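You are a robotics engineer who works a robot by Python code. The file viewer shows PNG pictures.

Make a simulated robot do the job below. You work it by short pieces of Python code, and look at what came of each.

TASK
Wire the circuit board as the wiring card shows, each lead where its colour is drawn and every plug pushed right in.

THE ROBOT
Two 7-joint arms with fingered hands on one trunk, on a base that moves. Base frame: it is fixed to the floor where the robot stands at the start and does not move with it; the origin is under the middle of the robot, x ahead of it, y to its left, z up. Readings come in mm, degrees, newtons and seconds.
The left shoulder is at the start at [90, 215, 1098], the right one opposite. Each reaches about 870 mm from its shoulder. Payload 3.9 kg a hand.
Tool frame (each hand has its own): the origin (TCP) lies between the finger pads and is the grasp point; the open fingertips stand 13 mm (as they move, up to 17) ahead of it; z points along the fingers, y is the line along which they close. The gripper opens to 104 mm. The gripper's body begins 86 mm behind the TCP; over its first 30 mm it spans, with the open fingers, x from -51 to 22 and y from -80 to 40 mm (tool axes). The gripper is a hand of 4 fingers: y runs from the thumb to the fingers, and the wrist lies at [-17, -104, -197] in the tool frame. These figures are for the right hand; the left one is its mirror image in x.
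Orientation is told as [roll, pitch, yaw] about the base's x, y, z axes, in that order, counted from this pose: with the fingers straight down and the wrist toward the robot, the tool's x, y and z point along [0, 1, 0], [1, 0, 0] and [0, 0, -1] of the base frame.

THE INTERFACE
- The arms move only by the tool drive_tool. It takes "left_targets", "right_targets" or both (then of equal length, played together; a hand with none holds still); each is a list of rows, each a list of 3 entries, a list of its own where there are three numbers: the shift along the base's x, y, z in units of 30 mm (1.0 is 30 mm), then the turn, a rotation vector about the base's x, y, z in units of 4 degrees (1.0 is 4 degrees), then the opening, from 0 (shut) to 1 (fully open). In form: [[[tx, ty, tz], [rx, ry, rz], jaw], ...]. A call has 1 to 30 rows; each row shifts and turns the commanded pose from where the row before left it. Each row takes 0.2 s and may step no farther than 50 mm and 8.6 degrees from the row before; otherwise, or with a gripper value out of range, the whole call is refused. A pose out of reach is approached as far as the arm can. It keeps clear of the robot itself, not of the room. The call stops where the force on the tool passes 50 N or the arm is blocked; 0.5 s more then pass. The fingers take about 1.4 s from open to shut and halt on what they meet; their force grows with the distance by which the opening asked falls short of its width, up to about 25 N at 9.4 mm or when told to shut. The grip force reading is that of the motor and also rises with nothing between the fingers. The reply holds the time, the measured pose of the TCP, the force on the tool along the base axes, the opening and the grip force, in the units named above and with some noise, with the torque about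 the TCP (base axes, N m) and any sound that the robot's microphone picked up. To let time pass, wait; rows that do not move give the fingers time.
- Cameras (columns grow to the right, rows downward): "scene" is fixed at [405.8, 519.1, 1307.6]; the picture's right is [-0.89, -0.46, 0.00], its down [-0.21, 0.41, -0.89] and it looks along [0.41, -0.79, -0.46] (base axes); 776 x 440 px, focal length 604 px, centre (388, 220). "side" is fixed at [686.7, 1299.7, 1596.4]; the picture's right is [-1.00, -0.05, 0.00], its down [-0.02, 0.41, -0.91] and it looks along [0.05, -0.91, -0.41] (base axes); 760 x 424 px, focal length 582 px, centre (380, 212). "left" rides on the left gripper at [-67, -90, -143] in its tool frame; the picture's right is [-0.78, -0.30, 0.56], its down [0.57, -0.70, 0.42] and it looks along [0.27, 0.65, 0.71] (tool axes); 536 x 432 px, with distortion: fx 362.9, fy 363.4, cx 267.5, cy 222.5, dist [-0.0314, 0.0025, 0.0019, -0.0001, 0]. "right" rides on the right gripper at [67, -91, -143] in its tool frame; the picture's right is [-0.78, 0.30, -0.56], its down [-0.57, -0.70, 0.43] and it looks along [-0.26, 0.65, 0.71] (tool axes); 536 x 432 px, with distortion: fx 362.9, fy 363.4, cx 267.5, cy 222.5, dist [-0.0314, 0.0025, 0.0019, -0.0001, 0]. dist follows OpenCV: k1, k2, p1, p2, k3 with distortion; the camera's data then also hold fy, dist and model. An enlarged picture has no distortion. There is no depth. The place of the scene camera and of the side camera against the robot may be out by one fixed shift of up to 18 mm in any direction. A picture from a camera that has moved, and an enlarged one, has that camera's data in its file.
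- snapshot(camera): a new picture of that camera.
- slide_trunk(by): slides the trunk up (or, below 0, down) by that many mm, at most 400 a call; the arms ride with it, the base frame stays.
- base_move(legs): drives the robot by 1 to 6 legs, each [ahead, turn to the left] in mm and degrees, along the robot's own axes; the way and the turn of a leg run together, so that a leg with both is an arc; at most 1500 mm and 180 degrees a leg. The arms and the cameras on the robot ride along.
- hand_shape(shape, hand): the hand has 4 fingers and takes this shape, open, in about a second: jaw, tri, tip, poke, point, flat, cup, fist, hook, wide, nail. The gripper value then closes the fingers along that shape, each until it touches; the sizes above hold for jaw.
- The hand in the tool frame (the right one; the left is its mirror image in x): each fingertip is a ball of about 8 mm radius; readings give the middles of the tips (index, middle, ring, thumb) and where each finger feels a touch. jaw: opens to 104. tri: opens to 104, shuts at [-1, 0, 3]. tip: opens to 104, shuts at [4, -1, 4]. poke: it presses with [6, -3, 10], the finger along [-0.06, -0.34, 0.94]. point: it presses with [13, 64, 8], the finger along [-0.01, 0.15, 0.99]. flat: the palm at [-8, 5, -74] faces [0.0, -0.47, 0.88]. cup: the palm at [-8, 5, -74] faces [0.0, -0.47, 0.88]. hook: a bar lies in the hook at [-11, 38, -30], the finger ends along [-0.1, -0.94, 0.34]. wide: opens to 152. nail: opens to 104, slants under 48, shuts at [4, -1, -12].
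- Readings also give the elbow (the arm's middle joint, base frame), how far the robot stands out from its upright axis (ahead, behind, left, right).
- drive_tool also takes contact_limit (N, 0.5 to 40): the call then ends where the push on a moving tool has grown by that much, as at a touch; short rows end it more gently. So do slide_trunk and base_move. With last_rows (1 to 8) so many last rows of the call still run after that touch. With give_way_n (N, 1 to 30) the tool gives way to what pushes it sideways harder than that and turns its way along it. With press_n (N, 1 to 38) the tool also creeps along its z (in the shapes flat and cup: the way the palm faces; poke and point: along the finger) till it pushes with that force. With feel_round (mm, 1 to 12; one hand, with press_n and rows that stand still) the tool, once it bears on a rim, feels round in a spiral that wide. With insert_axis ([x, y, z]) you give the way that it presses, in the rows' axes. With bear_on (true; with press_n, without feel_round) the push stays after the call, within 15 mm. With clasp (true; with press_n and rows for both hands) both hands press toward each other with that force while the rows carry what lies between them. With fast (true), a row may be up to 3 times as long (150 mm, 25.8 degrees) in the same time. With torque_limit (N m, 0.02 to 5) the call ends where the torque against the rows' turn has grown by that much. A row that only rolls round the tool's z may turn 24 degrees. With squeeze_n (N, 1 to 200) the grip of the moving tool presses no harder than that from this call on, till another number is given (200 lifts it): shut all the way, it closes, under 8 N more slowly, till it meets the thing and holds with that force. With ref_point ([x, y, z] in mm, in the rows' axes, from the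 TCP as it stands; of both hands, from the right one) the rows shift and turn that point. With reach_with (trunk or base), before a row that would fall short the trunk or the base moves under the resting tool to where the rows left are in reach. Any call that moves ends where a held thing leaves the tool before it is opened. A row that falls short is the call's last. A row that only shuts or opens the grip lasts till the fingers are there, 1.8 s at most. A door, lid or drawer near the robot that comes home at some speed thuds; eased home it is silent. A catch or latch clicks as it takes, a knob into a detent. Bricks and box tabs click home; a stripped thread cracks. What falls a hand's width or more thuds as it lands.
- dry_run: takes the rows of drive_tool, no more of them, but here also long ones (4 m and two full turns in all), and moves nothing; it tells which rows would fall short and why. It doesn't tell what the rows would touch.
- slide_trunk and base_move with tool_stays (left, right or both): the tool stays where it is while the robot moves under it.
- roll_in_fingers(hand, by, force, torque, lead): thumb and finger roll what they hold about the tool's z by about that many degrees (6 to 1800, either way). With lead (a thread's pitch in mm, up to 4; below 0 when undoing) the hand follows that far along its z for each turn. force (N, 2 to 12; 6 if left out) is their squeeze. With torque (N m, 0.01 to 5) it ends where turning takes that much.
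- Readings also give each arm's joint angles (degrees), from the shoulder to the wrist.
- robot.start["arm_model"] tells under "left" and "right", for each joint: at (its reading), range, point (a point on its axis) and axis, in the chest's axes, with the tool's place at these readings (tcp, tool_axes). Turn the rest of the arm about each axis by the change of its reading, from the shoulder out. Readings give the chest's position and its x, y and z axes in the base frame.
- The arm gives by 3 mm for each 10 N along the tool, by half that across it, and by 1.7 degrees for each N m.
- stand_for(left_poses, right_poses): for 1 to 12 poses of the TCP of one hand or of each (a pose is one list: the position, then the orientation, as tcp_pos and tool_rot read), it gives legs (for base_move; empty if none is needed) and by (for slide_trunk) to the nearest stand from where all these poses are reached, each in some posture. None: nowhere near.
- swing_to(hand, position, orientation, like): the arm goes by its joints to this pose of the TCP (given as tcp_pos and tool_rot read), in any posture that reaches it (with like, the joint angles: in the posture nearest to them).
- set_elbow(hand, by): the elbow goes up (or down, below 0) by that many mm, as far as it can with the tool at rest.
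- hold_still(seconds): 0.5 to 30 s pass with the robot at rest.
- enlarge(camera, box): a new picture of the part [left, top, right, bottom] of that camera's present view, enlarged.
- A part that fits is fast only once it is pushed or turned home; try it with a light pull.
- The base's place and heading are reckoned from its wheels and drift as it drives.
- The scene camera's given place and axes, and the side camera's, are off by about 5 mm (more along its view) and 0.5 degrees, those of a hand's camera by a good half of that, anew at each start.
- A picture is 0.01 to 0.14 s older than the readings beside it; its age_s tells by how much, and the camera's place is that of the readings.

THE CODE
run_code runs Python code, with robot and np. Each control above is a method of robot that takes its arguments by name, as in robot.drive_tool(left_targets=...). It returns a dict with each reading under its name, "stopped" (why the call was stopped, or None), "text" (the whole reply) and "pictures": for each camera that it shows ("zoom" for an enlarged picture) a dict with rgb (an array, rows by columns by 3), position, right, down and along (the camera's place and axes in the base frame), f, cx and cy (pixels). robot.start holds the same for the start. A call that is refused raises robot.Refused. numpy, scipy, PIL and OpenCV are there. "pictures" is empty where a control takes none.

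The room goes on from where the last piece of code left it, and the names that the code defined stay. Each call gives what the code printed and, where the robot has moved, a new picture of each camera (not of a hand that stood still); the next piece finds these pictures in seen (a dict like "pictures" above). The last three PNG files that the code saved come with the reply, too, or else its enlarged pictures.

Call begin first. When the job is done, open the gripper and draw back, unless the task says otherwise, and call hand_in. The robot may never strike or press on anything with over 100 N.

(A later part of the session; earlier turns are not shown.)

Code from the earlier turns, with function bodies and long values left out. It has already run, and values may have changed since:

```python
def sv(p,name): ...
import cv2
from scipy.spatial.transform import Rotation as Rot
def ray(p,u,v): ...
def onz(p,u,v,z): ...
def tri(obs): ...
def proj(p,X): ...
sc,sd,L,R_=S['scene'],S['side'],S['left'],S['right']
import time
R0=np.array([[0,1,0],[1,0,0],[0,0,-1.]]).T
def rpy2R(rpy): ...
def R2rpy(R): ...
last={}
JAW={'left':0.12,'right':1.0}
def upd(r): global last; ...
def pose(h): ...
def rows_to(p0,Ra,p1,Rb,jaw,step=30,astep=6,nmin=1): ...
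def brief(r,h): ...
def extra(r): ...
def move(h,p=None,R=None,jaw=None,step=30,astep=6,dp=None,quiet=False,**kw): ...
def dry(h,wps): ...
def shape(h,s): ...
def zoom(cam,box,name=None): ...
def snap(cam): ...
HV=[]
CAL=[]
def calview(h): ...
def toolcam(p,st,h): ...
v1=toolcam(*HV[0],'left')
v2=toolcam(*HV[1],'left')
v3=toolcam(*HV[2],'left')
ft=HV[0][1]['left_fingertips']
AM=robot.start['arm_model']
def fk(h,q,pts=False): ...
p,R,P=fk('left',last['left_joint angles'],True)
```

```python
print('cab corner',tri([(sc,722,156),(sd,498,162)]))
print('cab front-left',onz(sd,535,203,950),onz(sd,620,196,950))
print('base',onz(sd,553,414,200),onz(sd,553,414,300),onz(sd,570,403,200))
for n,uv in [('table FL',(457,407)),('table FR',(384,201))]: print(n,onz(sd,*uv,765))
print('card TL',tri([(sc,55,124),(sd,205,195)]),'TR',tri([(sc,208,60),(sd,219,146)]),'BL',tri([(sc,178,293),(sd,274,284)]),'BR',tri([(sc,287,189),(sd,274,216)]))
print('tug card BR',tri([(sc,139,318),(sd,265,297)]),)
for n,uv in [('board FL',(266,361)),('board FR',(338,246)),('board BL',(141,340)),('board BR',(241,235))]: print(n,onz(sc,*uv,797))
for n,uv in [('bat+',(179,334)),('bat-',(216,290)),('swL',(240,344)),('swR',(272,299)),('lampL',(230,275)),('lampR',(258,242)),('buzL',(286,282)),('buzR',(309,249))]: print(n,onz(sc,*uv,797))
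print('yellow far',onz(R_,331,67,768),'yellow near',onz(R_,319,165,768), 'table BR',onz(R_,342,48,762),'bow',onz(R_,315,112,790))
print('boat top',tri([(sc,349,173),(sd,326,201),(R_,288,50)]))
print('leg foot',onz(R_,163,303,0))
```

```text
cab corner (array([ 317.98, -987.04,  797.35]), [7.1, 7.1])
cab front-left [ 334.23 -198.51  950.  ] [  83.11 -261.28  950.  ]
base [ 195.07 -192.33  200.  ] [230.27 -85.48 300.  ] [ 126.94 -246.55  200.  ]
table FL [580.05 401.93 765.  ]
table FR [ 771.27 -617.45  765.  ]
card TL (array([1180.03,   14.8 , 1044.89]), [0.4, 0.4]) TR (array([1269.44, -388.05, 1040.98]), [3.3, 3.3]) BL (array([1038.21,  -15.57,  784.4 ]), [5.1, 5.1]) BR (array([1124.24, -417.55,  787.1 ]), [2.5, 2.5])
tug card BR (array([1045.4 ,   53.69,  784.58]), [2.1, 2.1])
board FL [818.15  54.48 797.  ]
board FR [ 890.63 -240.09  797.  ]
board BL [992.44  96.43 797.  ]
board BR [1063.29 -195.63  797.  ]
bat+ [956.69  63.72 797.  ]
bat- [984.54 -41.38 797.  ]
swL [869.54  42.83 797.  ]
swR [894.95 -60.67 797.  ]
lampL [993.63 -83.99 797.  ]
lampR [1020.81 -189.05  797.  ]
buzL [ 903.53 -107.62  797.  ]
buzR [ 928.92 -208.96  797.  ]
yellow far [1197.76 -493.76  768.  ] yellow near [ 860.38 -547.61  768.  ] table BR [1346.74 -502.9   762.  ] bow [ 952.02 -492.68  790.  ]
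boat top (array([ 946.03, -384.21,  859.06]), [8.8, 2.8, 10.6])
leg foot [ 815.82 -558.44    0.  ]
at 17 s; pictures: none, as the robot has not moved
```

```python
from scipy.optimize import least_squares
def unit(v): v=np.array(v,float); return v/np.linalg.norm(v)
def _rodr(ax,a):
    K=np.array([[0,-ax[2],ax[1]],[ax[2],0,-ax[0]],[-ax[1],ax[0],0]]); return np.eye(3)+np.sin(a)*K+(1-np.cos(a))*K@K
_AM={h:(np.array([unit(a) for a in AM[h]['axis']]),np.array(AM[h]['point']),np.array(AM[h]['at']),np.array(AM[h]['tcp']),np.array(AM[h]['tool_axes']).T,np.array(AM[h]['range'])) for h in AM}
def fkj(h,q):
    ax,pt,at,tcp,Rt,rg=_AM[h]; R=np.eye(3);t=np.zeros(3);P=[];A=[]
    for i in range(7):
        P.append(R@pt[i]+t);A.append(R@ax[i])
        Ri=_rodr(ax[i],np.radians(q[i]-at[i])); t=t+R@(pt[i]-Ri@pt[i]); R=R@Ri
    return R@tcp+t,R@Rt,np.array(P),np.array(A)
def ik(h,p,R,q0,iters=60,center=0.3):
    rg=_AM[h][5]; q=np.array(q0,float); mid=rg.mean(1); half=(rg[:,1]-rg[:,0])/2
    for it in range(iters):
        pp,RR,P,A=fkj(h,q)
        e=np.r_[(p-pp)/300,Rot.from_matrix(R@RR.T).as_rotvec()]
        J=np.vstack([np.cross(A,pp-P).T/300,A.T])
        Ji=J.T@np.linalg.inv(J@J.T+1e-3*np.eye(6))
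        s=(q-mid)/half
        dq=Ji@e
        if it<iters-10: dq=dq+(np.eye(7)-Ji@J)@(-center*s**5)
        m=np.abs(dq).max()
        if m>0.4: dq*=0.4/m
        q=np.clip(q+np.degrees(dq),rg[:,0],rg[:,1])
    pp,RR,P,A=fkj(h,q)
    err=np.linalg.norm(p-pp)+3*np.degrees(np.linalg.norm(Rot.from_matrix(R@RR.T).as_rotvec()))
    marg=np.minimum(q-rg[:,0],rg[:,1]-q).min()
    return q,err,marg,P
def Rz(a): return Rot.from_euler('z',a,degrees=True).as_matrix()
def ikb(h,p,R,base,chz,seeds):
    Rb=Rz(base[2]); o=np.array([base[0],base[1],chz]); out=[]
    for q0 in seeds:
        q,err,marg,P=ik(h,Rb.T@(np.array(p)-o),Rb.T@R,q0)
        if err<2: out.append((marg,q,P@Rb.T+o))
    out.sort(key=lambda t:-t[0]); return out
SG={'left':1,'right':-1}
def pinch(h):
    s=SG[h]; c=np.array([-4.0*s,-1,3.5]); y=unit([-0.29*s,0.957,0.0]); r=unit([0.957*s,0.29,0]); return c,y,r
def frames(h,b):
    c,y,r=pinch(h); z=np.array([0,0,1.]); b=np.radians(b)
    d=np.cos(b)*z+np.sin(b)*r; g=np.sin(b)*z-np.cos(b)*r
    return c,d,g
def align(a1,a2,b1,b2):
    a1=unit(a1);a2=unit(a2-a1*(a2@a1));b1=unit(b1);b2=unit(np.array(b2)-b1*(np.array(b2)@b1))
    return np.c_[b1,b2,np.cross(b1,b2)]@np.c_[a1,a2,np.cross(a1,a2)].T
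def hv(a): return np.array([np.cos(np.radians(a)),np.sin(np.radians(a)),0])
def pickpose(h,P,az,b=42):
    c,d,g=frames(h,b); R=align(g,d,[0,0,-1],hv(az)); return np.array(P)-R@c,R
def inspose(h,P,az,b=42):   # az: the way the fingers point, seen from above
    c,d,g=frames(h,b); R=align(d,g,[0,0,-1],hv(az)); return np.array(P)-R@c,R
rng=np.random.default_rng(0)
SEED={h:[AM[h]['at']]+[rng.uniform(_AM[h][5][:,0]*0.8,_AM[h][5][:,1]*0.8) for _ in range(7)] for h in AM}
t=time.time()
base=(300,-190,11)
for chz in (1072,1250):
  print('chz',chz)
  for h,P,az in [('left',(722,1,770),100),('left',(700,-68,770),100),('right',(807,-337,770),-80),('right',(765,-406,770),-80)]:
    o=ikb(h,*pickpose(h,P,az),base,chz,SEED[h])
    print(h,P,[(round(m),q.round(0),P_[3].round(0),P_[5].round(0)) for m,q,P_ in o[:2]])
  for h,P in [('left',(985,-41,815)),('right',(1021,-189,815))]:
    for az in (-90,-60,-30,0,30,60,90,120):
        o=ikb(h,*inspose(h,P,az),base,chz,SEED[h])
        print(h,az,[(round(m),q.round(0),P_[3].round(0),P_[5].round(0)) for m,q,P_ in o[:1]])
print(time.time()-t)
```

```text
chz 1072
left (722, 1, 770) [(22, array([ 116.,   11., -125.,   99., -102.,   93.,  -75.]), array([ 621.,    5., 1189.]), array([ 646., -170.,  896.])), (22, array([ 116.,   11., -125.,   99., -102.,   93.,  -75.]), array([ 620.,    5., 1190.]), array([ 646., -170.,  896.]))]
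left (700, -68, 770) [(20, array([ 119.,    0., -121.,   92.,  -93.,   95.,  -74.]), array([ 610.,  -52., 1183.]), array([ 624., -239.,  896.])), (20, array([ 119.,    0., -121.,   92.,  -93.,   95.,  -74.]), array([ 610.,  -52., 1183.]), array([ 624., -239.,  896.]))]
right (807, -337, 770) [(25, array([ -4.,   2., -30., 110., -65., -88.,  21.]), array([ 414., -390.,  782.]), array([ 677., -202.,  896.])), (1, array([   1.,   16.,  -25.,  129.,  130.,  101., -171.]), array([ 458., -457.,  792.]), array([ 677., -202.,  896.]))]
right (765, -406, 770) [(4, array([ -10.,   29.,  -20.,  140.,  139.,  100., -167.]), array([ 413., -531.,  815.]), array([ 635., -271.,  896.])), (0, array([  12.,   55.,  -58.,  130.,  -24., -115.,   57.]), array([ 524., -598.,  896.]), array([ 635., -271.,  896.]))]
left -90 [(30, array([  59.,   40.,  -55.,   60.,  -91.,   44., -142.]), array([562., 211., 988.]), array([880.,  85., 970.]))]
left -60 [(51, array([ 43.,  30., -45.,  92.,  24., -64., 106.]), array([529., 180., 904.]), array([831.,  16., 970.]))]
left -30 [(42, array([  96.,   36., -102.,   77., -122.,   59.,  -22.]), array([ 614.,  147., 1136.]), array([823., -69., 970.]))]
left 0 [(37, array([  99.,   19., -105.,   58., -109.,   78.,   -6.]), array([ 635.,   64., 1124.]), array([ 859., -146.,  970.]))]
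left 30 [(8, array([  91.,   -4., -104.,   35.,   78.,  -98., -164.]), array([ 626.,  -32., 1050.]), array([ 928., -195.,  970.]))]
left 60 []
left 90 []
left 120 []
right -90 []
right -60 []
right -30 []
right 0 [(15, array([  96.,   28., -112.,   77.,   75.,  -87., -157.]), array([ 717., -349., 1121.]), array([895., -84., 970.]))]
right 30 [(16, array([ 32.,  -7., -13.,  80., -35., -86., 120.]), array([ 573., -304.,  843.]), array([ 859., -161.,  970.]))]
right 60 [(1, array([ 114.,   45., -146.,  101.,   33.,  -30., -164.]), array([ 691., -426., 1215.]), array([ 867., -246.,  970.]))]
right 90 [(62, array([  68.,   62.,  -78.,   75.,  -92.,   30., -110.]), array([ 676., -541., 1064.]), array([ 916., -315.,  970.]))]
right 120 [(66, array([ 59.,  51., -55.,  73.,  98., -48.,  33.]), array([ 682., -512., 1012.]), array([ 993., -351.,  970.]))]
chz 1250
left (722, 1, 770) [(19, array([  83.,    1., -127.,   72., -123.,   96.,  -75.]), array([ 625.,   10., 1187.]), array([ 646., -170.,  896.])), (19, array([  83.,    1., -127.,   72., -123.,   96.,  -75.]), array([ 625.,   10., 1187.]), array([ 646., -170.,  896.]))]
left (700, -68, 770) [(14, array([  81.,   -9., -124.,   65., -120.,  100.,  -76.]), array([ 611.,  -35., 1172.]), array([ 624., -239.,  896.])), (14, array([  81.,   -9., -124.,   65., -120.,  100.,  -76.]), array([ 611.,  -35., 1172.]), array([ 624., -239.,  896.]))]
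right (807, -337, 770) [(33, array([ -3.,  11., -38.,  83., -60., -82.,  52.]), array([ 427., -429.,  962.]), array([ 677., -202.,  896.])), (24, array([  -5.,   10.,  -27.,  102.,  122.,   82., -148.]), array([ 419., -433.,  962.]), array([ 677., -202.,  896.]))]
right (765, -406, 770) [(39, array([-15.,  17., -34.,  94., -62., -76.,  53.]), array([ 369., -474.,  973.]), array([ 635., -271.,  896.])), (33, array([-18.,  10., -28.,  93., -69., -71.,  50.]), array([ 349., -445.,  970.]), array([ 635., -271.,  896.]))]
left -90 [(23, array([  74.,   27., -124.,   54.,   47.,   10.,  127.]), array([ 605.,  144., 1182.]), array([880.,  85., 970.]))]
left -60 [(39, array([ 33.,  16., -45.,  66.,   9., -41., 103.]), array([ 502.,  117., 1025.]), array([831.,  16., 970.]))]
left -30 [(33, array([  81.,   18., -111.,   54., -131.,   47.,  -13.]), array([ 627.,   88., 1205.]), array([823., -69., 970.]))]
left 0 [(22, array([  77.,   -1., -106.,   25., -121.,   66.,   -8.]), array([ 616.,   -0., 1164.]), array([ 859., -146.,  970.]))]
left 30 []
left 60 []
left 90 []
left 120 []
right -90 []
right -60 []
right -30 []
right 0 [(11, array([  71.,    9., -109.,   44.,   60.,  -78., -161.]), array([ 681., -302., 1147.]), array([895., -84., 970.]))]
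right 30 [(19, array([ 27.,  -4., -19.,  57., -36., -65., 140.]), array([ 558., -325., 1005.]), array([ 859., -161.,  970.]))]
right 60 [(33, array([ 22.,  10., -25.,  70., -10., -49., 109.]), array([ 555., -396.,  995.]), array([ 867., -246.,  970.]))]
right 90 [(58, array([ 35.,  35., -50.,  70.,  39., -31.,  83.]), array([ 623., -484., 1064.]), array([ 916., -315.,  970.]))]
right 120 [(36, array([ 51.,  25., -40.,  38.,  91., -47.,   4.]), array([ 674., -414., 1107.]), array([ 993., -351.,  970.]))]
12.831562757492065
at 17 s; pictures: none, as the robot has not moved
```

```python
print('cab front',onz(sd,535,203,797),onz(sd,620,196,797))
shape('right','tip')
move('right',p=[450,-300,1080],jaw=0.25)
move('left',p=[520,120,1100],R=rpy2R([0,0,0]),jaw=0.25)
print(last['left_joint angles'],last['left_elbow'],last['right_joint angles'],last['right_elbow'],last['stands out'])
```

```text
cab front [ 250.8  -553.14  797.  ] [ -59.76 -630.76  797.  ]
   > right hand out of reach, approached as far as the arm can: row 3 (row 3: joint 2, 7 at its end (1 is at the shoulder); short by 10.0 mm and 0.0 degrees)
   > right joints allow a turn about the tool's z of: [0.0, -130.0]
right t 19.4 pos [436.8, -374.2, 1033.8] rot [0.2, 0.3, 0.7] F [0.4, 0.3, -0.5] w 41.9 ff 0.1 stop None
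   > left joints allow a turn about the tool's z of: [30.0, -120.0]
left t 22.6 pos [520.8, 120.0, 1099.3] rot [0.1, 0.2, 0.0] F [-0.3, 0.7, 0.2] w 25.7 ff 0.1 stop None
[126.9, 78.5, -96.7, 104.8, -82.3, 73.4, -128.1] [219.8, 415.6, 1267.7] [38.9, 146.5, -45.7, 120.0, -40.9, 40.3, 172.2] [-7.0, -403.1, 1285.3] [569.0, 235.0, 491.0, 501.0]
at 23 s; pictures: scene, right, left, side
```

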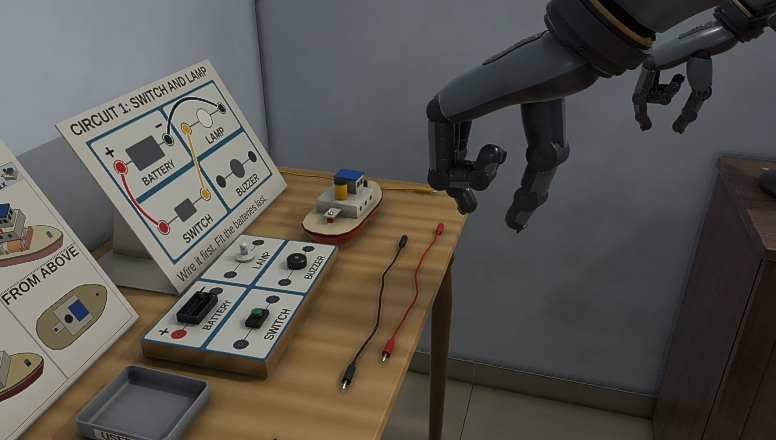

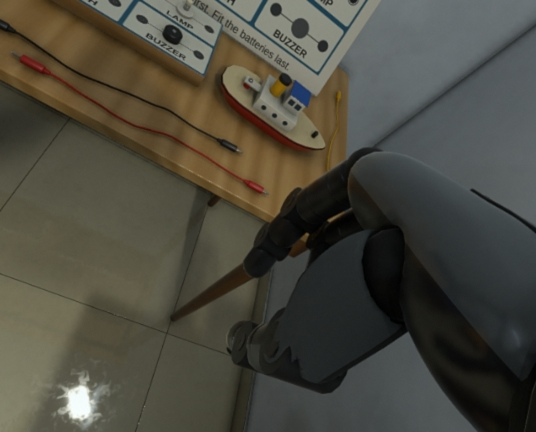

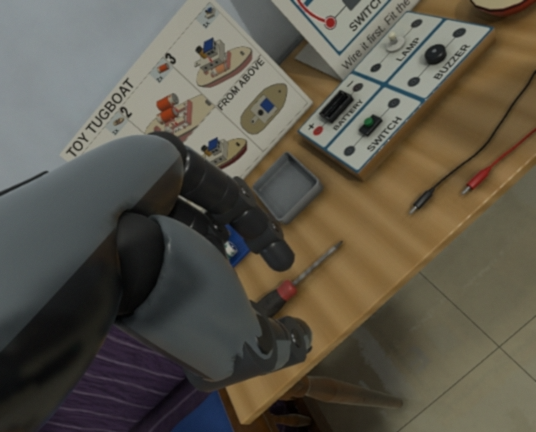

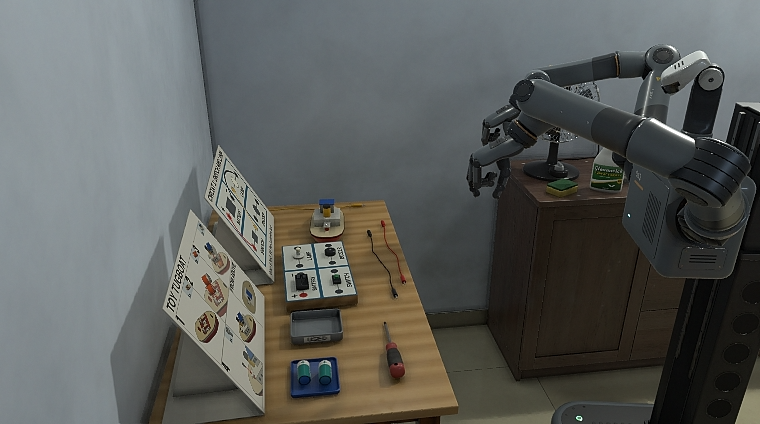

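```python
print('floor corner',onz(sd,519,380,0),onz(sd,660,360,0),onz(sd,489,325,0))
print('fan',onz(sd,545,172,800),'bottle',onz(sd,607,188,800))
for az in (0,30):
  o=ikb('right',np.array([540,-200,1080.]),rpy2R([0,0,az]),(0,0,0),1072,SEED['right'])
  for m,q,P in o: print(az,round(m),q.round(0),P[3].round(0),P[5].round(0))
zoom('side',[470,60,760,400],'a.png')
```

```text
floor corner [ 220.93 -589.7     0.  ] [-397.19 -747.1     0.  ] [ 297.58 -962.65    0.  ]
fan [ 156.57 -851.73  800.  ] bottle [ -33.93 -696.79  800.  ]
0 13 [-29. 134.  53. 118. 101. -60.  58.] [ 149. -422. 1266.] [ 436. -217. 1277.]
0 11 [ -32.  136.   50.   97.  -69.   61. -145.] [ 158. -418. 1265.] [ 436. -217. 1277.]
30 23 [103.  94. -77. 121. 105. -63.  23.] [ 179. -470. 1204.] [ 458. -267. 1277.]
30 3 [-14. 144.  16.  98. -24.  45. 157.] [ 136. -390. 1300.] [ 458. -267. 1277.]
30 3 [-14. 144.  16.  98. -24.  45. 157.] [ 136. -390. 1300.] [ 458. -267. 1277.]
30 3 [-14. 144.  16.  98. -24.  45. 157.] [ 136. -390. 1300.] [ 458. -267. 1277.]
at 23 s; pictures: a.png
```

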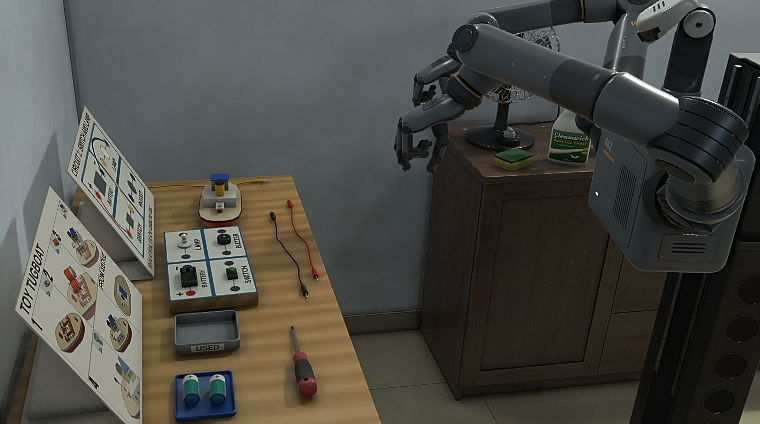

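```python
r=upd(robot.slide_trunk(by=130)); extra(r); print(r['chest position'],r['stopped'])
r=upd(robot.base_move(legs=[[0,-22],[320,0],[0,33]])); print(r['text'])
```

```text
[0.2, -0.4, 1199.9] None
time_s: 30.2
left_tcp_pos: [781.0, 104.3, 1229.9]
left_tool_rot: [0.1, 0.4, 12.1]
left_ft_force: [-0.1, 1.0, 0.0]
left_moment: [-0.02, 0.01, 0.03]
left_width: 25.7
left_finger_force: 0.0
left_shape: tip
left_fingertips: [[-9.4, 18.7, 3.8], [10.9, -3.3, -46.0], [30.0, -6.5, -53.2], [-0.5, -21.5, 2.9]]
left_joint angles: [127.2, 78.4, -97.0, 104.5, -82.1, 73.6, -128.1]
left_elbow: [427.2, 332.1, 1395.6]
right_tcp_pos: [800.8, -395.4, 1165.0]
right_tool_rot: [0.3, 0.1, 12.5]
right_ft_force: [1.2, -0.3, -0.3]
right_moment: [0.01, -0.02, -0.03]
right_width: 26.8
right_finger_force: 0.1
right_shape: tip
right_fingertips: [[8.0, 19.2, 4.4], [-11.3, -3.6, -46.2], [-29.9, -6.8, -54.2], [-0.4, -21.6, 1.5]]
right_joint angles: [38.8, 146.7, -45.5, 120.0, -40.6, 40.4, 172.1]
right_elbow: [373.4, -520.0, 1413.4]
trunk travel left (down, up): [-653.0, 287.0]
robot x, y, heading: [297.1, -121.1, 11.6]
stands out: [569.0, 237.0, 491.0, 500.0]
chest position: [296.3, -120.8, 1200.9]
chest axes: [[0.9784, 0.2065, -0.0002], [-0.2065, 0.9784, -0.0003], [0.0001, 0.0003, 1.0]]
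at 30 s; pictures: scene, right, left, side
```

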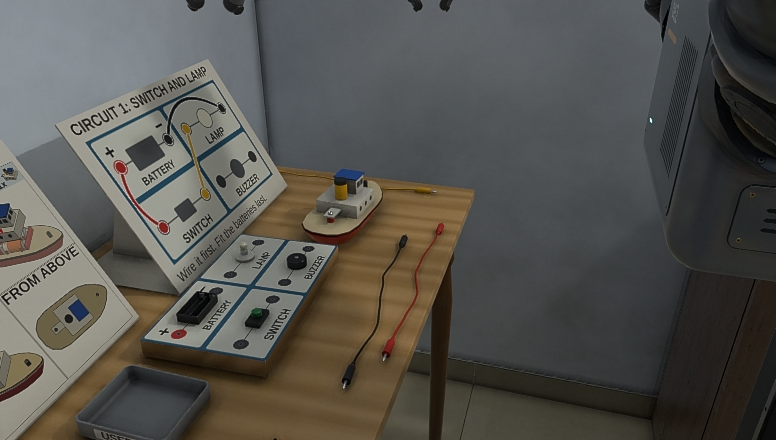

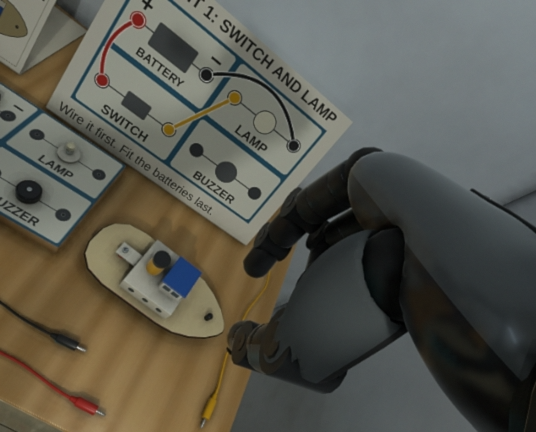

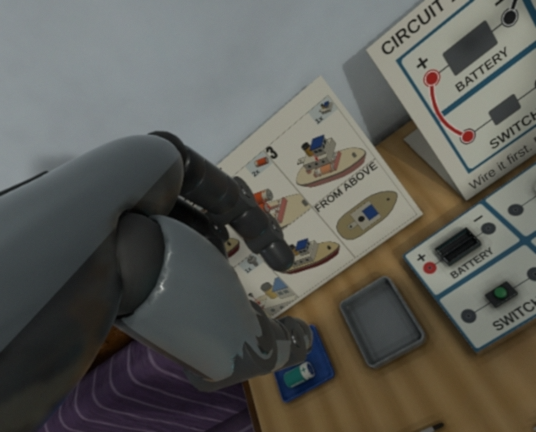

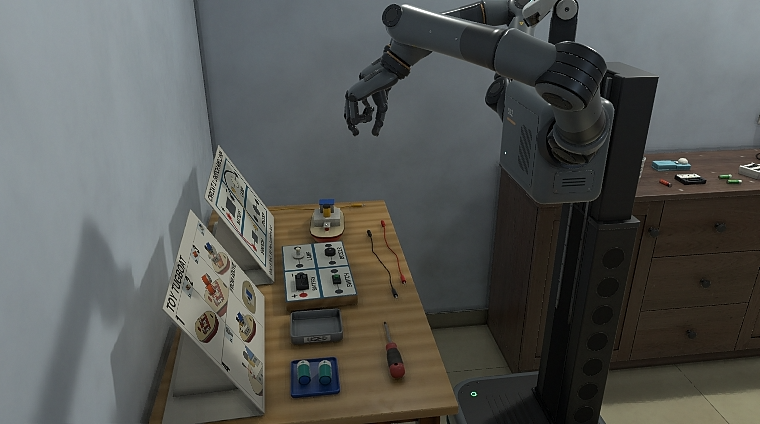

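```python
def chest():
    ax=np.array(last['chest axes']); return np.array(last['chest position']),ax.T
def ikn(h,p,R,seeds=None,cur=False,**kw):
    o,Rb=chest(); out=[]
    if seeds is None: seeds=[last[h+'_joint angles']]+([] if cur else SEED[h])
    for q0 in seeds:
        q,err,marg,P=ik(h,Rb.T@(np.array(p)-o),Rb.T@R,q0,**kw)
        if err<2 and not any(np.abs(q-x[1]).max()<6 for x in out): out.append((marg,q,P@Rb.T+o))
    out.sort(key=lambda t:-t[0]); return out
def showik(h,p,R,n=4):
    o=ikn(h,p,R)
    for m,q,P in o[:n]: print('  ',round(m),q.round(0),'elb',P[3].round(0),'wr',P[5].round(0))
    return o
move('left',p=[850,40,960],R=rpy2R([0,0,0]))
print(last['left_joint angles'])
p=snap('left')
SOCK={'bat+':(956.7,63.7),'bat-':(984.5,-41.4),'swL':(869.5,42.8),'swR':(895,-60.7),'lampL':(993.6,-84),'lampR':(1020.8,-189),'buzL':(903.5,-107.6),'buzR':(928.9,-209)}
SOCK={k:np.array([*v,790.]) for k,v in SOCK.items()}
for k,v in SOCK.items(): print(k,proj(p,v))
u,v=proj(p,SOCK['swR']); zoom('left',[u-45,v-36,u+45,v+36],'a.png')
u,v=proj(p,SOCK['lampL']); zoom('left',[u-60,v-48,u+60,v+48],'b.png')
```

```text
> left joints allow a turn about the tool's z of: [30.0, -330.0]
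left t 32.7 pos [850.3, 40.2, 960.2] rot [0.0, -0.3, -0.2] F [1.1, -0.4, 0.5] w 25.7 ff 0.0 stop None
[103.8, 54.5, -106.0, 99.7, -108.8, 44.6, -112.3]
bat+ [311.3  268.06]
bat- [384.94 189.96]
swL [368.54 333.79]
swR [458.5  244.87]
lampL [416.72 158.7 ]
lampR [493.87  77.03]
buzL [503.11 205.34]
buzR [595.64 111.13]
at 33 s; pictures: scene, left, side, a.png, b.png
```

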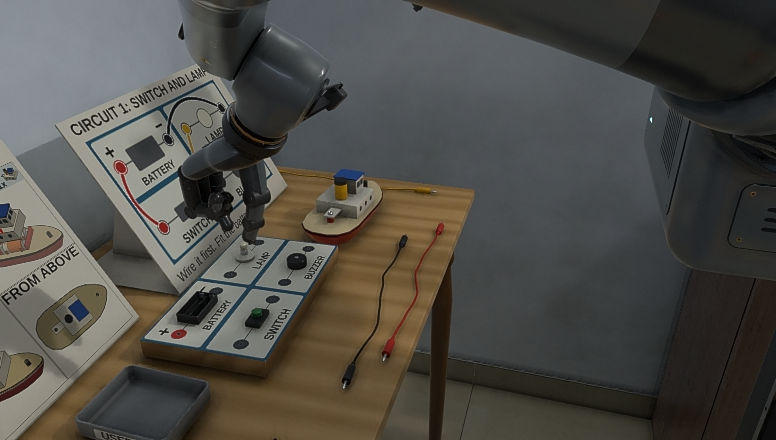

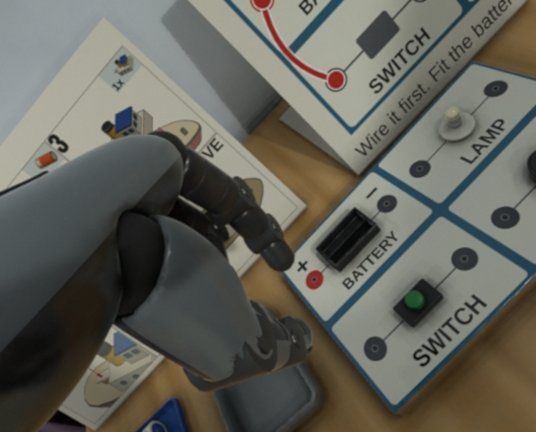

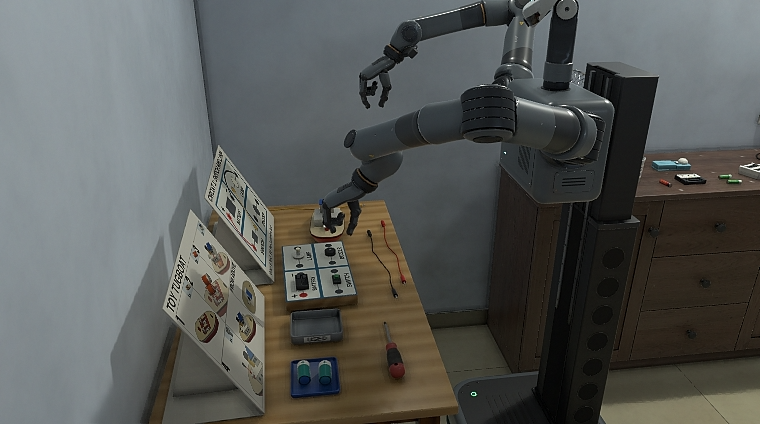

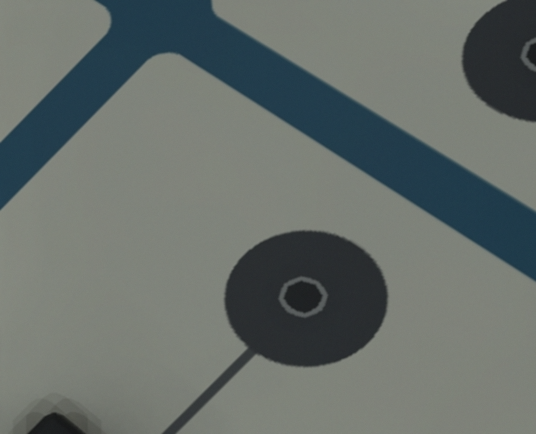

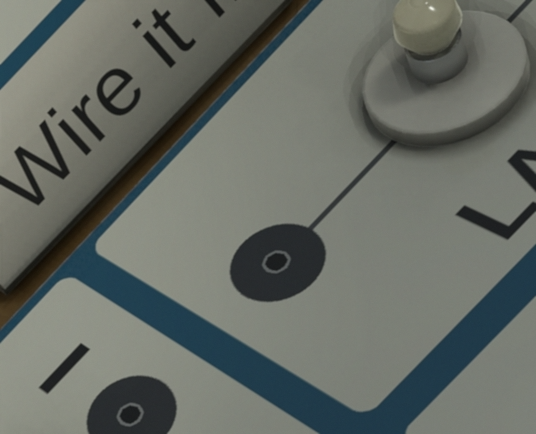

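```python
def projN(p,X):
    X=np.asarray(X,float)-np.array(p['position'])
    z=X@np.array(p['along']);x=X@np.array(p['right'])/z;y=X@np.array(p['down'])/z
    if p.get('dist') is not None:
        k1,k2,p1,p2,k3=p['dist'];r2=x*x+y*y;f=1+k1*r2+k2*r2*r2
        x,y=x*f+2*p1*x*y+p2*(r2+2*x*x),y*f+p1*(r2+2*y*y)+2*p2*x*y
    return np.stack([p['cx']+p['f']*x,p['cy']+p.get('fy',p['f'])*y],-1)
def rectify(p,C,half=25,res=0.15,ex=(1,0,0),ey=(0,1,0)):
    # picture: up = +ex, left = +ey
    n=int(2*half/res); a=(np.arange(n)-(n-1)/2)*res
    A,B=np.meshgrid(-a,-a,indexing='ij')
    X=np.array(C,float)+A[...,None]*np.array(ex,float)+B[...,None]*np.array(ey,float)
    uv=projN(p,X).astype('float32')
    img=cv2.remap(np.asarray(p['rgb']).astype('uint8'),uv[...,0],uv[...,1],cv2.INTER_LINEAR)
    return img,X
def zoomat(cam,p,X,rad,name=None):
    u,v=proj(p,X); dist=np.linalg.norm(np.array(X)-p['position']); H,W=p['rgb'].shape[:2]
    k=max(p['f']*rad/dist,H/12); hw=k*W/H
    u=np.clip(u,hw,W-hw); v=np.clip(v,k,H-k)
    return zoom(cam,[u-hw,v-k,u+hw,v+k],name)
def finddisc(z,C,half=30):
    img,X=rectify(z,C,half,0.15)
    g=img[...,1].astype(float); valid=img.sum(2)>0
    if valid.mean()<0.5: return None
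    hi=np.percentile(g[valid],85); 
    best=None
    m=((g<hi*0.68)&valid).astype('uint8')
    m=cv2.morphologyEx(m,cv2.MORPH_CLOSE,cv2.getStructuringElement(cv2.MORPH_ELLIPSE,(11,11)))
    m=cv2.morphologyEx(m,cv2.MORPH_OPEN,cv2.getStructuringElement(cv2.MORPH_ELLIPSE,(41,41)))
    cs,_=cv2.findContours(m,cv2.RETR_EXTERNAL,cv2.CHAIN_APPROX_NONE)
    for c in cs:
        if len(c)<100: continue
        (cx,cy),(a,b),ang=cv2.fitEllipse(c); a*=0.15;b*=0.15
        area=cv2.contourArea(c)*0.15**2
        if 18<a<27 and 18<b<27 and abs(a-b)<1.8 and abs(area/(np.pi*a*b/4)-1)<0.012:
            n=X.shape[0]; P=np.array(C)+np.array([-(cy-(n-1)/2)*0.15,-(cx-(n-1)/2)*0.15,0])
            d=np.linalg.norm(P-C)
            if d<20 and (best is None or d<best[0]): best=(d,P,a,b)
    return best
OBS=[]
def sockview(cam,store=True,keys=None):
    p=snap(cam); st=dict(last); H,W=p['rgb'].shape[:2]; res={}
    for k,C in SOCK.items():
        if keys and k not in keys: continue
        u,v=proj(p,C)
        if not(10<u<W-10 and 10<v<H-10): continue
        z=zoomat(cam,p,C,30); b=finddisc(z,C)
        if b is None: continue
        d=unit(b[1]-z['position']); dc=np.array([d@z['right'],d@z['down'],d@z['along']])
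        res[k]=(b[1][:2].round(1).tolist(),round(b[2],1),round(b[3],1))
        if store: OBS.append(dict(cam=cam,k=k,dc=dc,pos=np.array(z['position']),Rc=np.c_[z['right'],z['down'],z['along']],st=st))
    print(cam,res); return res
t=time.time()
sockview('left'); sockview('scene'); sockview('side'); print(time.time()-t)
```

```text
left {'bat+': ([943.4, 66.1], 20.1, 20.2), 'bat-': ([969.7, -34.7], 20.2, 20.2), 'swL': ([856.2, 43.7], 20.0, 20.1), 'swR': ([882.4, -57.2], 20.0, 20.1), 'lampL': ([981.4, -79.4], 20.2, 20.2), 'lampR': ([1007.8, -180.7], 20.2, 20.2), 'buzL': ([893.9, -101.9], 20.0, 20.2)}
scene {'bat+': ([964.2, 57.9], 20.7, 20.8), 'swL': ([874.2, 36.4], 20.5, 20.7), 'swR': ([900.0, -68.1], 20.6, 20.8), 'lampL': ([1001.6, -92.8], 20.7, 20.9), 'buzL': ([911.5, -114.3], 20.6, 20.8), 'buzR': ([937.3, -219.0], 20.7, 21.0)}
side {'bat+': ([946.2, 51.8], 20.4, 20.4), 'swL': ([857.7, 30.1], 20.2, 20.5), 'swR': ([882.8, -72.3], 20.3, 20.3), 'lampL': ([982.3, -95.9], 20.5, 20.5), 'buzL': ([893.8, -117.5], 20.3, 20.5), 'buzR': ([918.8, -219.8], 20.2, 20.4)}
17.00215244293213
at 33 s; pictures: 075_zoom.png, 076_zoom.png, 077_zoom.png
```

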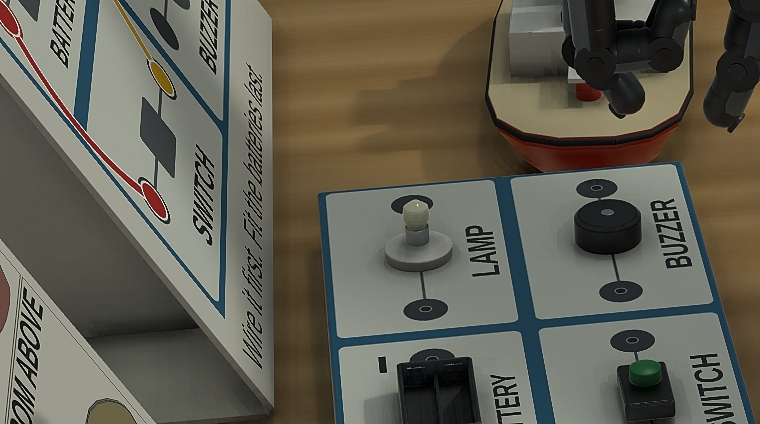

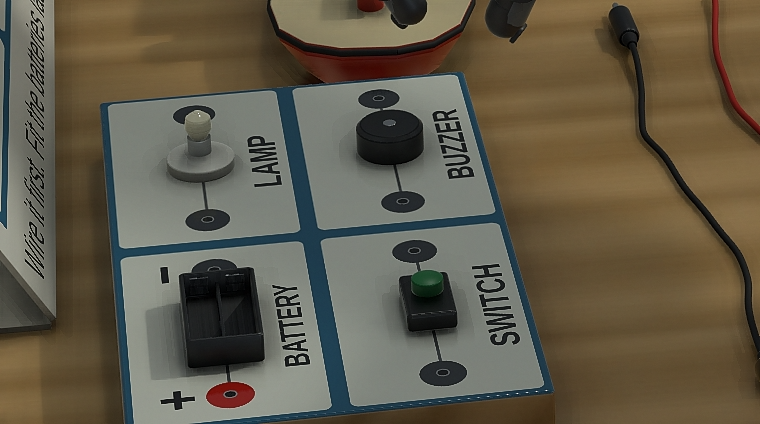

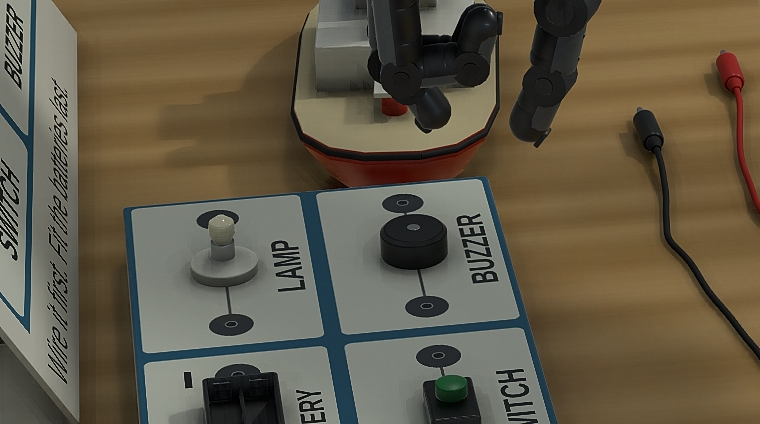

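```python
def hand_spheres(h,w=13):
    s=SG[h]; e=(w-13)/2
    ch=[ # chains of (x,y,z,r), left hand
     [(35,32,-84,11),(31,28,-35,11),(30,0,-40,10),(30,-6.5,-53,9)],
     [(11,38,-84,11),(11,32,-30,11),(11,3,-32,10),(11,-3,-46,9)],
     [(-12,36,-84,11),(-11,36+e*0.6,-33,11),(-10,25+e,-9,9.5),(-8.5,13+e,4,8)],
     [(0,-38,-95,18),(0,-38-e*.4,-45,15),(0,-25-e*.8,-14,10.5),(0,-15-e,2.5,8)],
     [(-8,30,-92,16),(-5,-50,-130,22)],[(32,26,-92,16),(35,-50,-130,22)],[(12,30,-92,16),(17,-50,-130,24)],
     [(17,-72,-155,42),(17,-104,-197,45)],
     [(-20,-85,-160,10),(-67,-92,-148,18)]]
    S=[]
    for ci,c in enumerate(ch):
        for a,b in zip(c[:-1],c[1:]):
            a=np.array(a,float);b=np.array(b,float);n=max(2,int(np.linalg.norm(a[:3]-b[:3])/8)+1)
            for t in np.linspace(0,1,n): S.append(np.r_[a+(b-a)*t,ci])
    S=np.array(S); S[:,0]*=s; return S
def arm_spheres(P):
    S=[]
    for a,b,r in [(P[1],P[3],65),(P[3],P[4],62),(P[4],P[5],50)]:
        for t in np.linspace(0,1,8): S.append(np.r_[a+(b-a)*t,r,9])
    return np.array(S)
def sd_box(X,c,R,half):
    q=np.abs((X-c)@R)-half; return np.linalg.norm(np.maximum(q,0),axis=1)+np.minimum(q.max(1),0)
def sd_cyl(X,c,r,z1):
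    q=np.c_[np.linalg.norm(X[:,:2]-np.array(c)[:2],axis=1)-r,X[:,2]-z1]; return np.linalg.norm(np.maximum(q,0),axis=1)+np.minimum(q.max(1),0)
ENV={}
def setenv(SOCK,zt):
    zb=SOCK['swL'][2]; ey=unit(SOCK['bat+']-SOCK['lampR']); ey[2]=0; ex=np.array([ey[1],-ey[0],0]); Rb=np.c_[ex,ey,[0,0,1]]
    c=(SOCK['bat+']+SOCK['lampR']+SOCK['swL']+SOCK['buzR'])/4
    W=lambda x,y,z: np.r_[(c+ex*x+ey*y)[:2],z]
    ENV.clear()
    ENV['table']=lambda X: sd_box(X,W(35,0,zt-30),Rz(11),np.array([305,540,30]))
    ENV['board']=lambda X: sd_box(X,W(0,0,zt),Rb,np.array([90,150,zb-zt]))
    m=lambda a,b:(SOCK[a]+SOCK[b])/2
    ENV['bat']=lambda X: sd_box(X,m('bat+','bat-'),Rb,np.array([17,31,16]))
    ENV['sw']=lambda X: np.minimum(sd_box(X,m('swL','swR'),Rb,np.array([12,18,10])),sd_cyl(X,m('swL','swR'),7,zb+17))
    ENV['lamp']=lambda X: np.minimum(sd_cyl(X,m('lampL','lampR'),15,zb+6),sd_cyl(X,m('lampL','lampR'),7,zb+32))
    ENV['buz']=lambda X: sd_cyl(X,m('buzL','buzR'),15,zb+14)
    def card(BL,BR,TL):
        u=unit(BR-BL);v=TL-BL;v=v-u*(v@u);hh=np.linalg.norm(v);v=v/hh;n=np.cross(u,v);L=np.linalg.norm(BR-BL)
        return lambda X: sd_box(X,(BL+BR)/2+v*hh/2,np.c_[u,v,n],np.array([L/2,hh/2,3]))
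    D=c-np.array([932,-68.3,790]);D[2]=0
    ENV['card']=card(D+[1028,-5,765.],D+[1115,-412,765.],D+[1168,22,1040.])
    ENV['card2']=card(D+[950,470,765.],D+[1035,58,765.],D+[1090,498,1040.])
    ENV['boat']=lambda X: np.minimum(sd_box(X,D+[945,-375,765],Rz(5),np.array([52,125,40])),sd_box(X,D+[945,-375,765],Rz(5),np.array([25,55,100])))
    ENV['tray']=lambda X: sd_box(X,D+[885,160,765],Rz(11),np.array([62,48,28]))
    ENV['wall']=lambda X: (W(350,0,0)-X)@hv(11)
    return c,ex,ey
BC,EX,EY=setenv({k:v+[-12,4,0] for k,v in SOCK.items()},763)
def clear(h,p,R,P=None,w=13,skip=(),top=3,notips=False):
    S=hand_spheres(h,w)
    if notips: S=S[~((S[:,2]>-3)&np.isin(S[:,4],[2,3]))]
    S=np.c_[S[:,:3]@R.T+p,S[:,3:]]
    if P is not None: S=np.vstack([S,arm_spheres(P)])
    out=[]
    names=['ring','mid','index','thumb','palm','palm','palm','wrist','cam','arm']
    for k,f in ENV.items():
        if k in skip: continue
        d=f(S[:,:3])-S[:,3]; i=d.argmin(); out.append((round(float(d[i]),1),k,names[int(S[i,4])]))
    out.sort(); return out[:top]
CAMT={}
for h in ('left','right'):
    p=snap(h); q=toolcam(p,last,h); CAMT[h]=(q['position'],np.c_[q['right'],q['down'],q['along']]); print(h,CAMT[h])
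def viewpose(h,R,X,dist,px=None):
    if px is None: px=(410,220) if h=='left' else (125,220)
    d=unit([(px[0]-267.5)/363,(px[1]-222.5)/363,1]); o,Rc=CAMT[h]
    return np.array(X)-R@(o+Rc@d*dist)
def pathcheck(h,p1,R1,n=8,w=25,**kw):
    p0,Ra=pose(h); rv=Rot.from_matrix(R1@Ra.T).as_rotvec(); q=np.array(last[h+'_joint angles']); worst=(999,);mm=999
    o,Rb=chest()
    for t in np.linspace(0,1,n+1)[1:]:
        p=p0+(np.array(p1)-p0)*t;R=Rot.from_rotvec(rv*t).as_matrix()@Ra
        q,err,marg,P=ik(h,Rb.T@(p-o),Rb.T@R,q,iters=20,center=0.15)
        c=clear(h,p,R,P@Rb.T+o,w,**kw)[0]; worst=min(worst,c); mm=min(mm,marg if err<2 else -err)
    return worst,round(mm),q.round(0)
for rpy in ([0,0,-30],[0,0,40],[0,-25,20],[-25,0,-20],[25,0,0],[0,20,0],[-30,-20,-50]):
    R=rpy2R(rpy);p=viewpose('left',R,BC,340); print(rpy,p,pathcheck('left',p,R))
```

```text
left (array([ -67.12,  -90.53, -141.48]), array([[-0.78,  0.57,  0.27],
       [-0.3 , -0.7 ,  0.65],
       [ 0.56,  0.42,  0.71]]))
right (array([  65.61,  -89.11, -141.2 ]), array([[-0.78, -0.57, -0.27],
       [ 0.3 , -0.7 ,  0.65],
       [-0.56,  0.42,  0.71]]))
[0, 0, -30] [903.83  40.75 942.81] ((126.6, 'bat', 'index'), -23, array([  78.,   52.,  -82.,   80.,  -88.,   41., -172.]))
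[0, 0, 40] [819.34 -57.83 942.81] ((130.9, 'sw', 'index'), 37, array([ 106.,   27., -101.,   89., -107.,   78.,  -65.]))
[0, -25, 20] [776.19 -39.53 895.02] ((106.6, 'board', 'index'), 23, array([ 112.,   17., -116.,  110., -136.,   83.,  -39.]))
[-25, 0, -20] [904.71  87.76 894.32] ((86.9, 'bat', 'index'), -80, array([  46.,   41.,  -41.,   64.,  -88.,   55., -172.]))
[25, 0, 0] [852.79 -60.17 962.66] ((140.8, 'sw', 'index'), 43, array([ 110.,   23., -103.,   83., -110.,   72., -111.]))
[0, 20, 0] [909.83  11.99 960.68] ((137.4, 'bat', 'index'), 25, array([  90.,   35.,  -88.,   61.,  -88.,   66., -147.]))
[-30, -20, -50] [976.11 106.33 849.28] ((34.5, 'card2', 'ring'), -384, array([  71.,   28., -116.,   26.,   21.,   70., -172.]))
at 33 s; pictures: none, as the robot has not moved
```

```python
SOCK={k:v+[-13,4,0] for k,v in SOCK.items()}
for rpy,dist in (([0,20,0],340),([25,0,5],320),([0,0,45],340),([0,-25,20],330),([-22,0,10],330)):
    R=rpy2R(rpy);p=viewpose('left',R,BC,dist); c=pathcheck('left',p,R); print(rpy,c)
    if c[0][0]<50 or c[1]<0: continue
    move('left',p,R,quiet=True); upd(robot.hold_still(seconds=0.5)); sockview('left')
sv(snap('left'),'a.png')
```

```text
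[0, 20, 0] ((137.4, 'bat', 'index'), 25, array([  90.,   35.,  -88.,   61.,  -88.,   66., -147.]))
left {'bat+': ([943.3, 66.1], 20.1, 20.2), 'bat-': ([969.6, -34.6], 20.1, 20.2), 'swL': ([856.1, 43.5], 20.0, 20.1), 'swR': ([882.2, -57.3], 20.0, 20.1), 'lampL': ([981.3, -79.2], 20.1, 20.2), 'lampR': ([1007.6, -180.3], 20.2, 20.2), 'buzL': ([893.8, -101.9], 20.1, 20.2)}
[25, 0, 5] ((132.7, 'sw', 'index'), 30, array([ 108.,   19., -104.,   77., -109.,   74., -109.]))
left {'bat+': ([942.5, 63.7], 19.8, 20.0), 'bat-': ([968.5, -35.8], 19.9, 20.1), 'swL': ([856.0, 41.8], 19.7, 19.9), 'swR': ([881.8, -57.9], 19.8, 19.9), 'lampL': ([980.1, -80.1], 19.9, 20.1), 'lampR': ([1006.3, -180.3], 20.0, 20.1), 'buzL': ([893.3, -102.1], 19.8, 20.0)}
[0, 0, 45] ((134.5, 'sw', 'index'), 36, array([ 109.,   24., -104.,   86., -101.,   79.,  -61.]))
left {'bat+': ([948.4, 67.0], 20.1, 20.3), 'bat-': ([974.7, -34.0], 20.2, 20.4), 'swR': ([886.8, -56.8], 20.1, 20.2), 'lampL': ([986.4, -78.8], 20.2, 20.4), 'buzL': ([898.4, -101.5], 20.1, 20.2)}
[0, -25, 20] ((98.9, 'board', 'index'), 27, array([ 117.,   13., -120.,  108., -132.,   78.,  -35.]))
left {'bat-': ([971.3, -35.6], 20.0, 20.3), 'swR': ([883.7, -58.0], 20.0, 20.1), 'lampL': ([983.1, -80.2], 20.0, 20.3), 'buzL': ([895.4, -102.4], 20.0, 20.1)}
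[-22, 0, 10] ((82.9, 'sw', 'index'), 20, array([  86.,   61., -100.,  103., -124.,   31.,  -91.]))
left {'bat-': ([971.0, -36.3], 20.3, 20.5), 'swR': ([882.9, -59.0], 20.2, 20.4), 'lampL': ([983.0, -81.5], 20.4, 20.5), 'lampR': ([1010.3, -184.2], 20.4, 20.6), 'buzL': ([894.7, -104.2], 20.2, 20.4)}
at 44 s; pictures: scene, left, side, a.png
```

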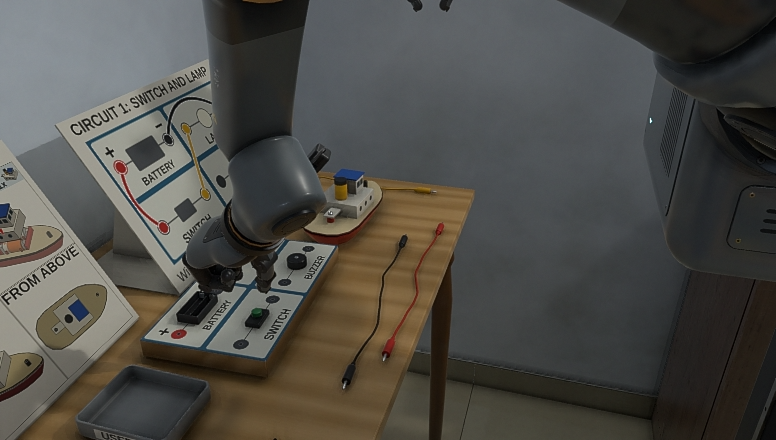

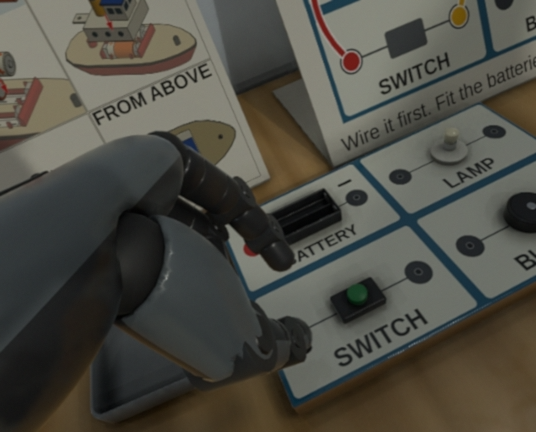

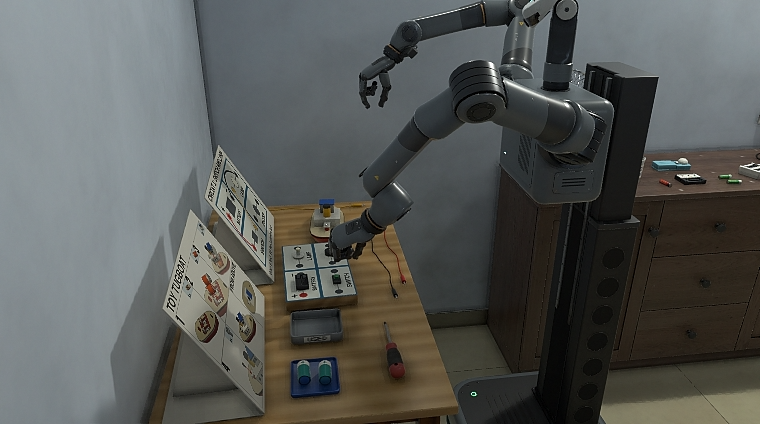

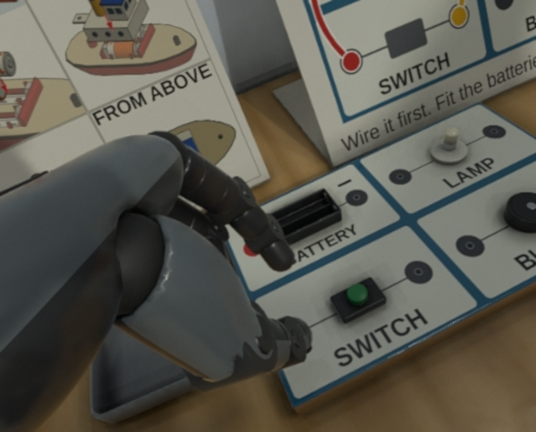

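```python
for rpy,dist,px in (([-10,-15,-30],300,(420,250)),([0,-5,-10],450,(400,150))):
    R=rpy2R(rpy);p=viewpose('left',R,BC,dist,px); c=pathcheck('left',p,R); print(rpy,p,c)
    if c[0][0]<50 or c[1]<0: continue
    move('left',p,R,quiet=True); upd(robot.hold_still(seconds=0.5)); sockview('left')
move('left',[760,230,1020],rpy2R([0,0,0]))
print(last['left_joint angles'],last['right_joint angles'])
for rpy in ([0,0,25],[0,0,60],[0,0,-20],[25,0,20],[-25,0,20]):
    R=rpy2R(rpy);p=viewpose('right',R,BC,340); print(rpy,p); showik('right',p,R)
```

```text
[-10, -15, -30] [920.17  45.64 890.49] ((76.1, 'bat', 'thumb'), 15, array([ 105.,   39., -132.,   76., -132.,  -16.,  -96.]))
left {'bat+': ([941.7, 68.9], 20.1, 20.2), 'bat-': ([967.8, -32.3], 20.2, 20.3), 'swR': ([880.4, -54.7], 20.1, 20.3), 'lampL': ([979.4, -77.2], 20.2, 20.3), 'lampR': ([1005.8, -179.0], 20.2, 20.3), 'buzL': ([891.9, -99.6], 20.1, 20.3), 'buzR': ([918.0, -201.7], 20.1, 20.4)}
[0, -5, -10] [747.34  87.65 976.99] ((90.4, 'bat', 'index'), 16, array([  95.,   82.,  -98.,  127., -119.,   42., -120.]))
left {'bat+': ([941.2, 66.8], 20.0, 20.2), 'bat-': ([967.8, -34.2], 20.1, 20.2), 'swL': ([854.2, 44.5], 19.9, 20.1), 'swR': ([880.6, -56.6], 20.0, 20.2), 'lampL': ([979.6, -78.9], 20.1, 20.3), 'lampR': ([1006.3, -180.4], 20.1, 20.3), 'buzL': ([892.3, -101.4], 20.0, 20.2), 'buzR': ([918.9, -203.0], 20.1, 20.3)}
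   > left joints allow a turn about the tool's z of: [10.0, -340.0]
left t 49.8 pos [760.8, 228.8, 1021.3] rot [0.2, 0.1, 0.0] F [0.8, 0.2, -0.4] w 25.7 ff 0.0 stop None
[121.6, 94.9, -128.7, 114.3, -90.9, 37.2, -150.1] [38.8, 146.7, -45.4, 119.9, -40.5, 40.5, 172.1]
[0, 0, 25] [ 892.38 -174.83  943.05]
   22 [ 41.  69. -52. 122.  44. -62.  54.] elb [ 613. -529. 1137.] wr [ 805. -234. 1140.]
   0 [  19.   13.    8.  109. -160.   92.  172.] elb [ 548. -358.  944.] wr [ 805. -234. 1140.]
[0, 0, 60] [ 960.31 -178.38  943.05]
   45 [ 68.  70. -74.  99.  94. -42.  -8.] elb [ 656. -497. 1212.] wr [ 923. -277. 1140.]
   37 [  83.   69. -101.   79.  -46.   34.  135.] elb [ 667. -479. 1250.] wr [ 923. -277. 1140.]
   32 [ 33.  32. -13.  95.  55. -83. -20.] elb [ 622. -410. 1014.] wr [ 923. -277. 1140.]
   27 [ 58.  64. -61.  76. -76.  50. 145.] elb [ 656. -491. 1168.] wr [ 923. -277. 1140.]
[0, 0, -20] [ 829.06 -115.79  943.05]
   35 [ 100.   55. -101.  109. -115.   78.  -68.] elb [ 695. -395. 1303.] wr [ 725.  -96. 1140.]
   9 [  14.   -9.  -10.  122.  147.  106. -152.] elb [ 491. -251.  930.] wr [ 725.  -96. 1140.]
[25, 0, 20] [ 902.88 -224.77  895.2 ]
   29 [ 50.  85. -74. 115.  68. -22.  53.] elb [ 588. -560. 1204.] wr [ 838. -353. 1066.]
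   24 [  85.   83. -123.  104.   -3.    4.  132.] elb [ 617. -531. 1267.] wr [ 838. -353. 1066.]
   4 [  14.   11.   22.   95. -139.   85.  168.] elb [ 521. -365.  933.] wr [ 838. -353. 1066.]
   2 [ 113.   69. -145.  111.  132.    5.   16.] elb [ 649. -461. 1342.] wr [ 838. -353. 1066.]
[-25, 0, 20] [ 858.63 -103.21  962.22]
at 50 s; pictures: scene, left, side, 148_zoom.png, 149_zoom.png, 150_zoom.png
```

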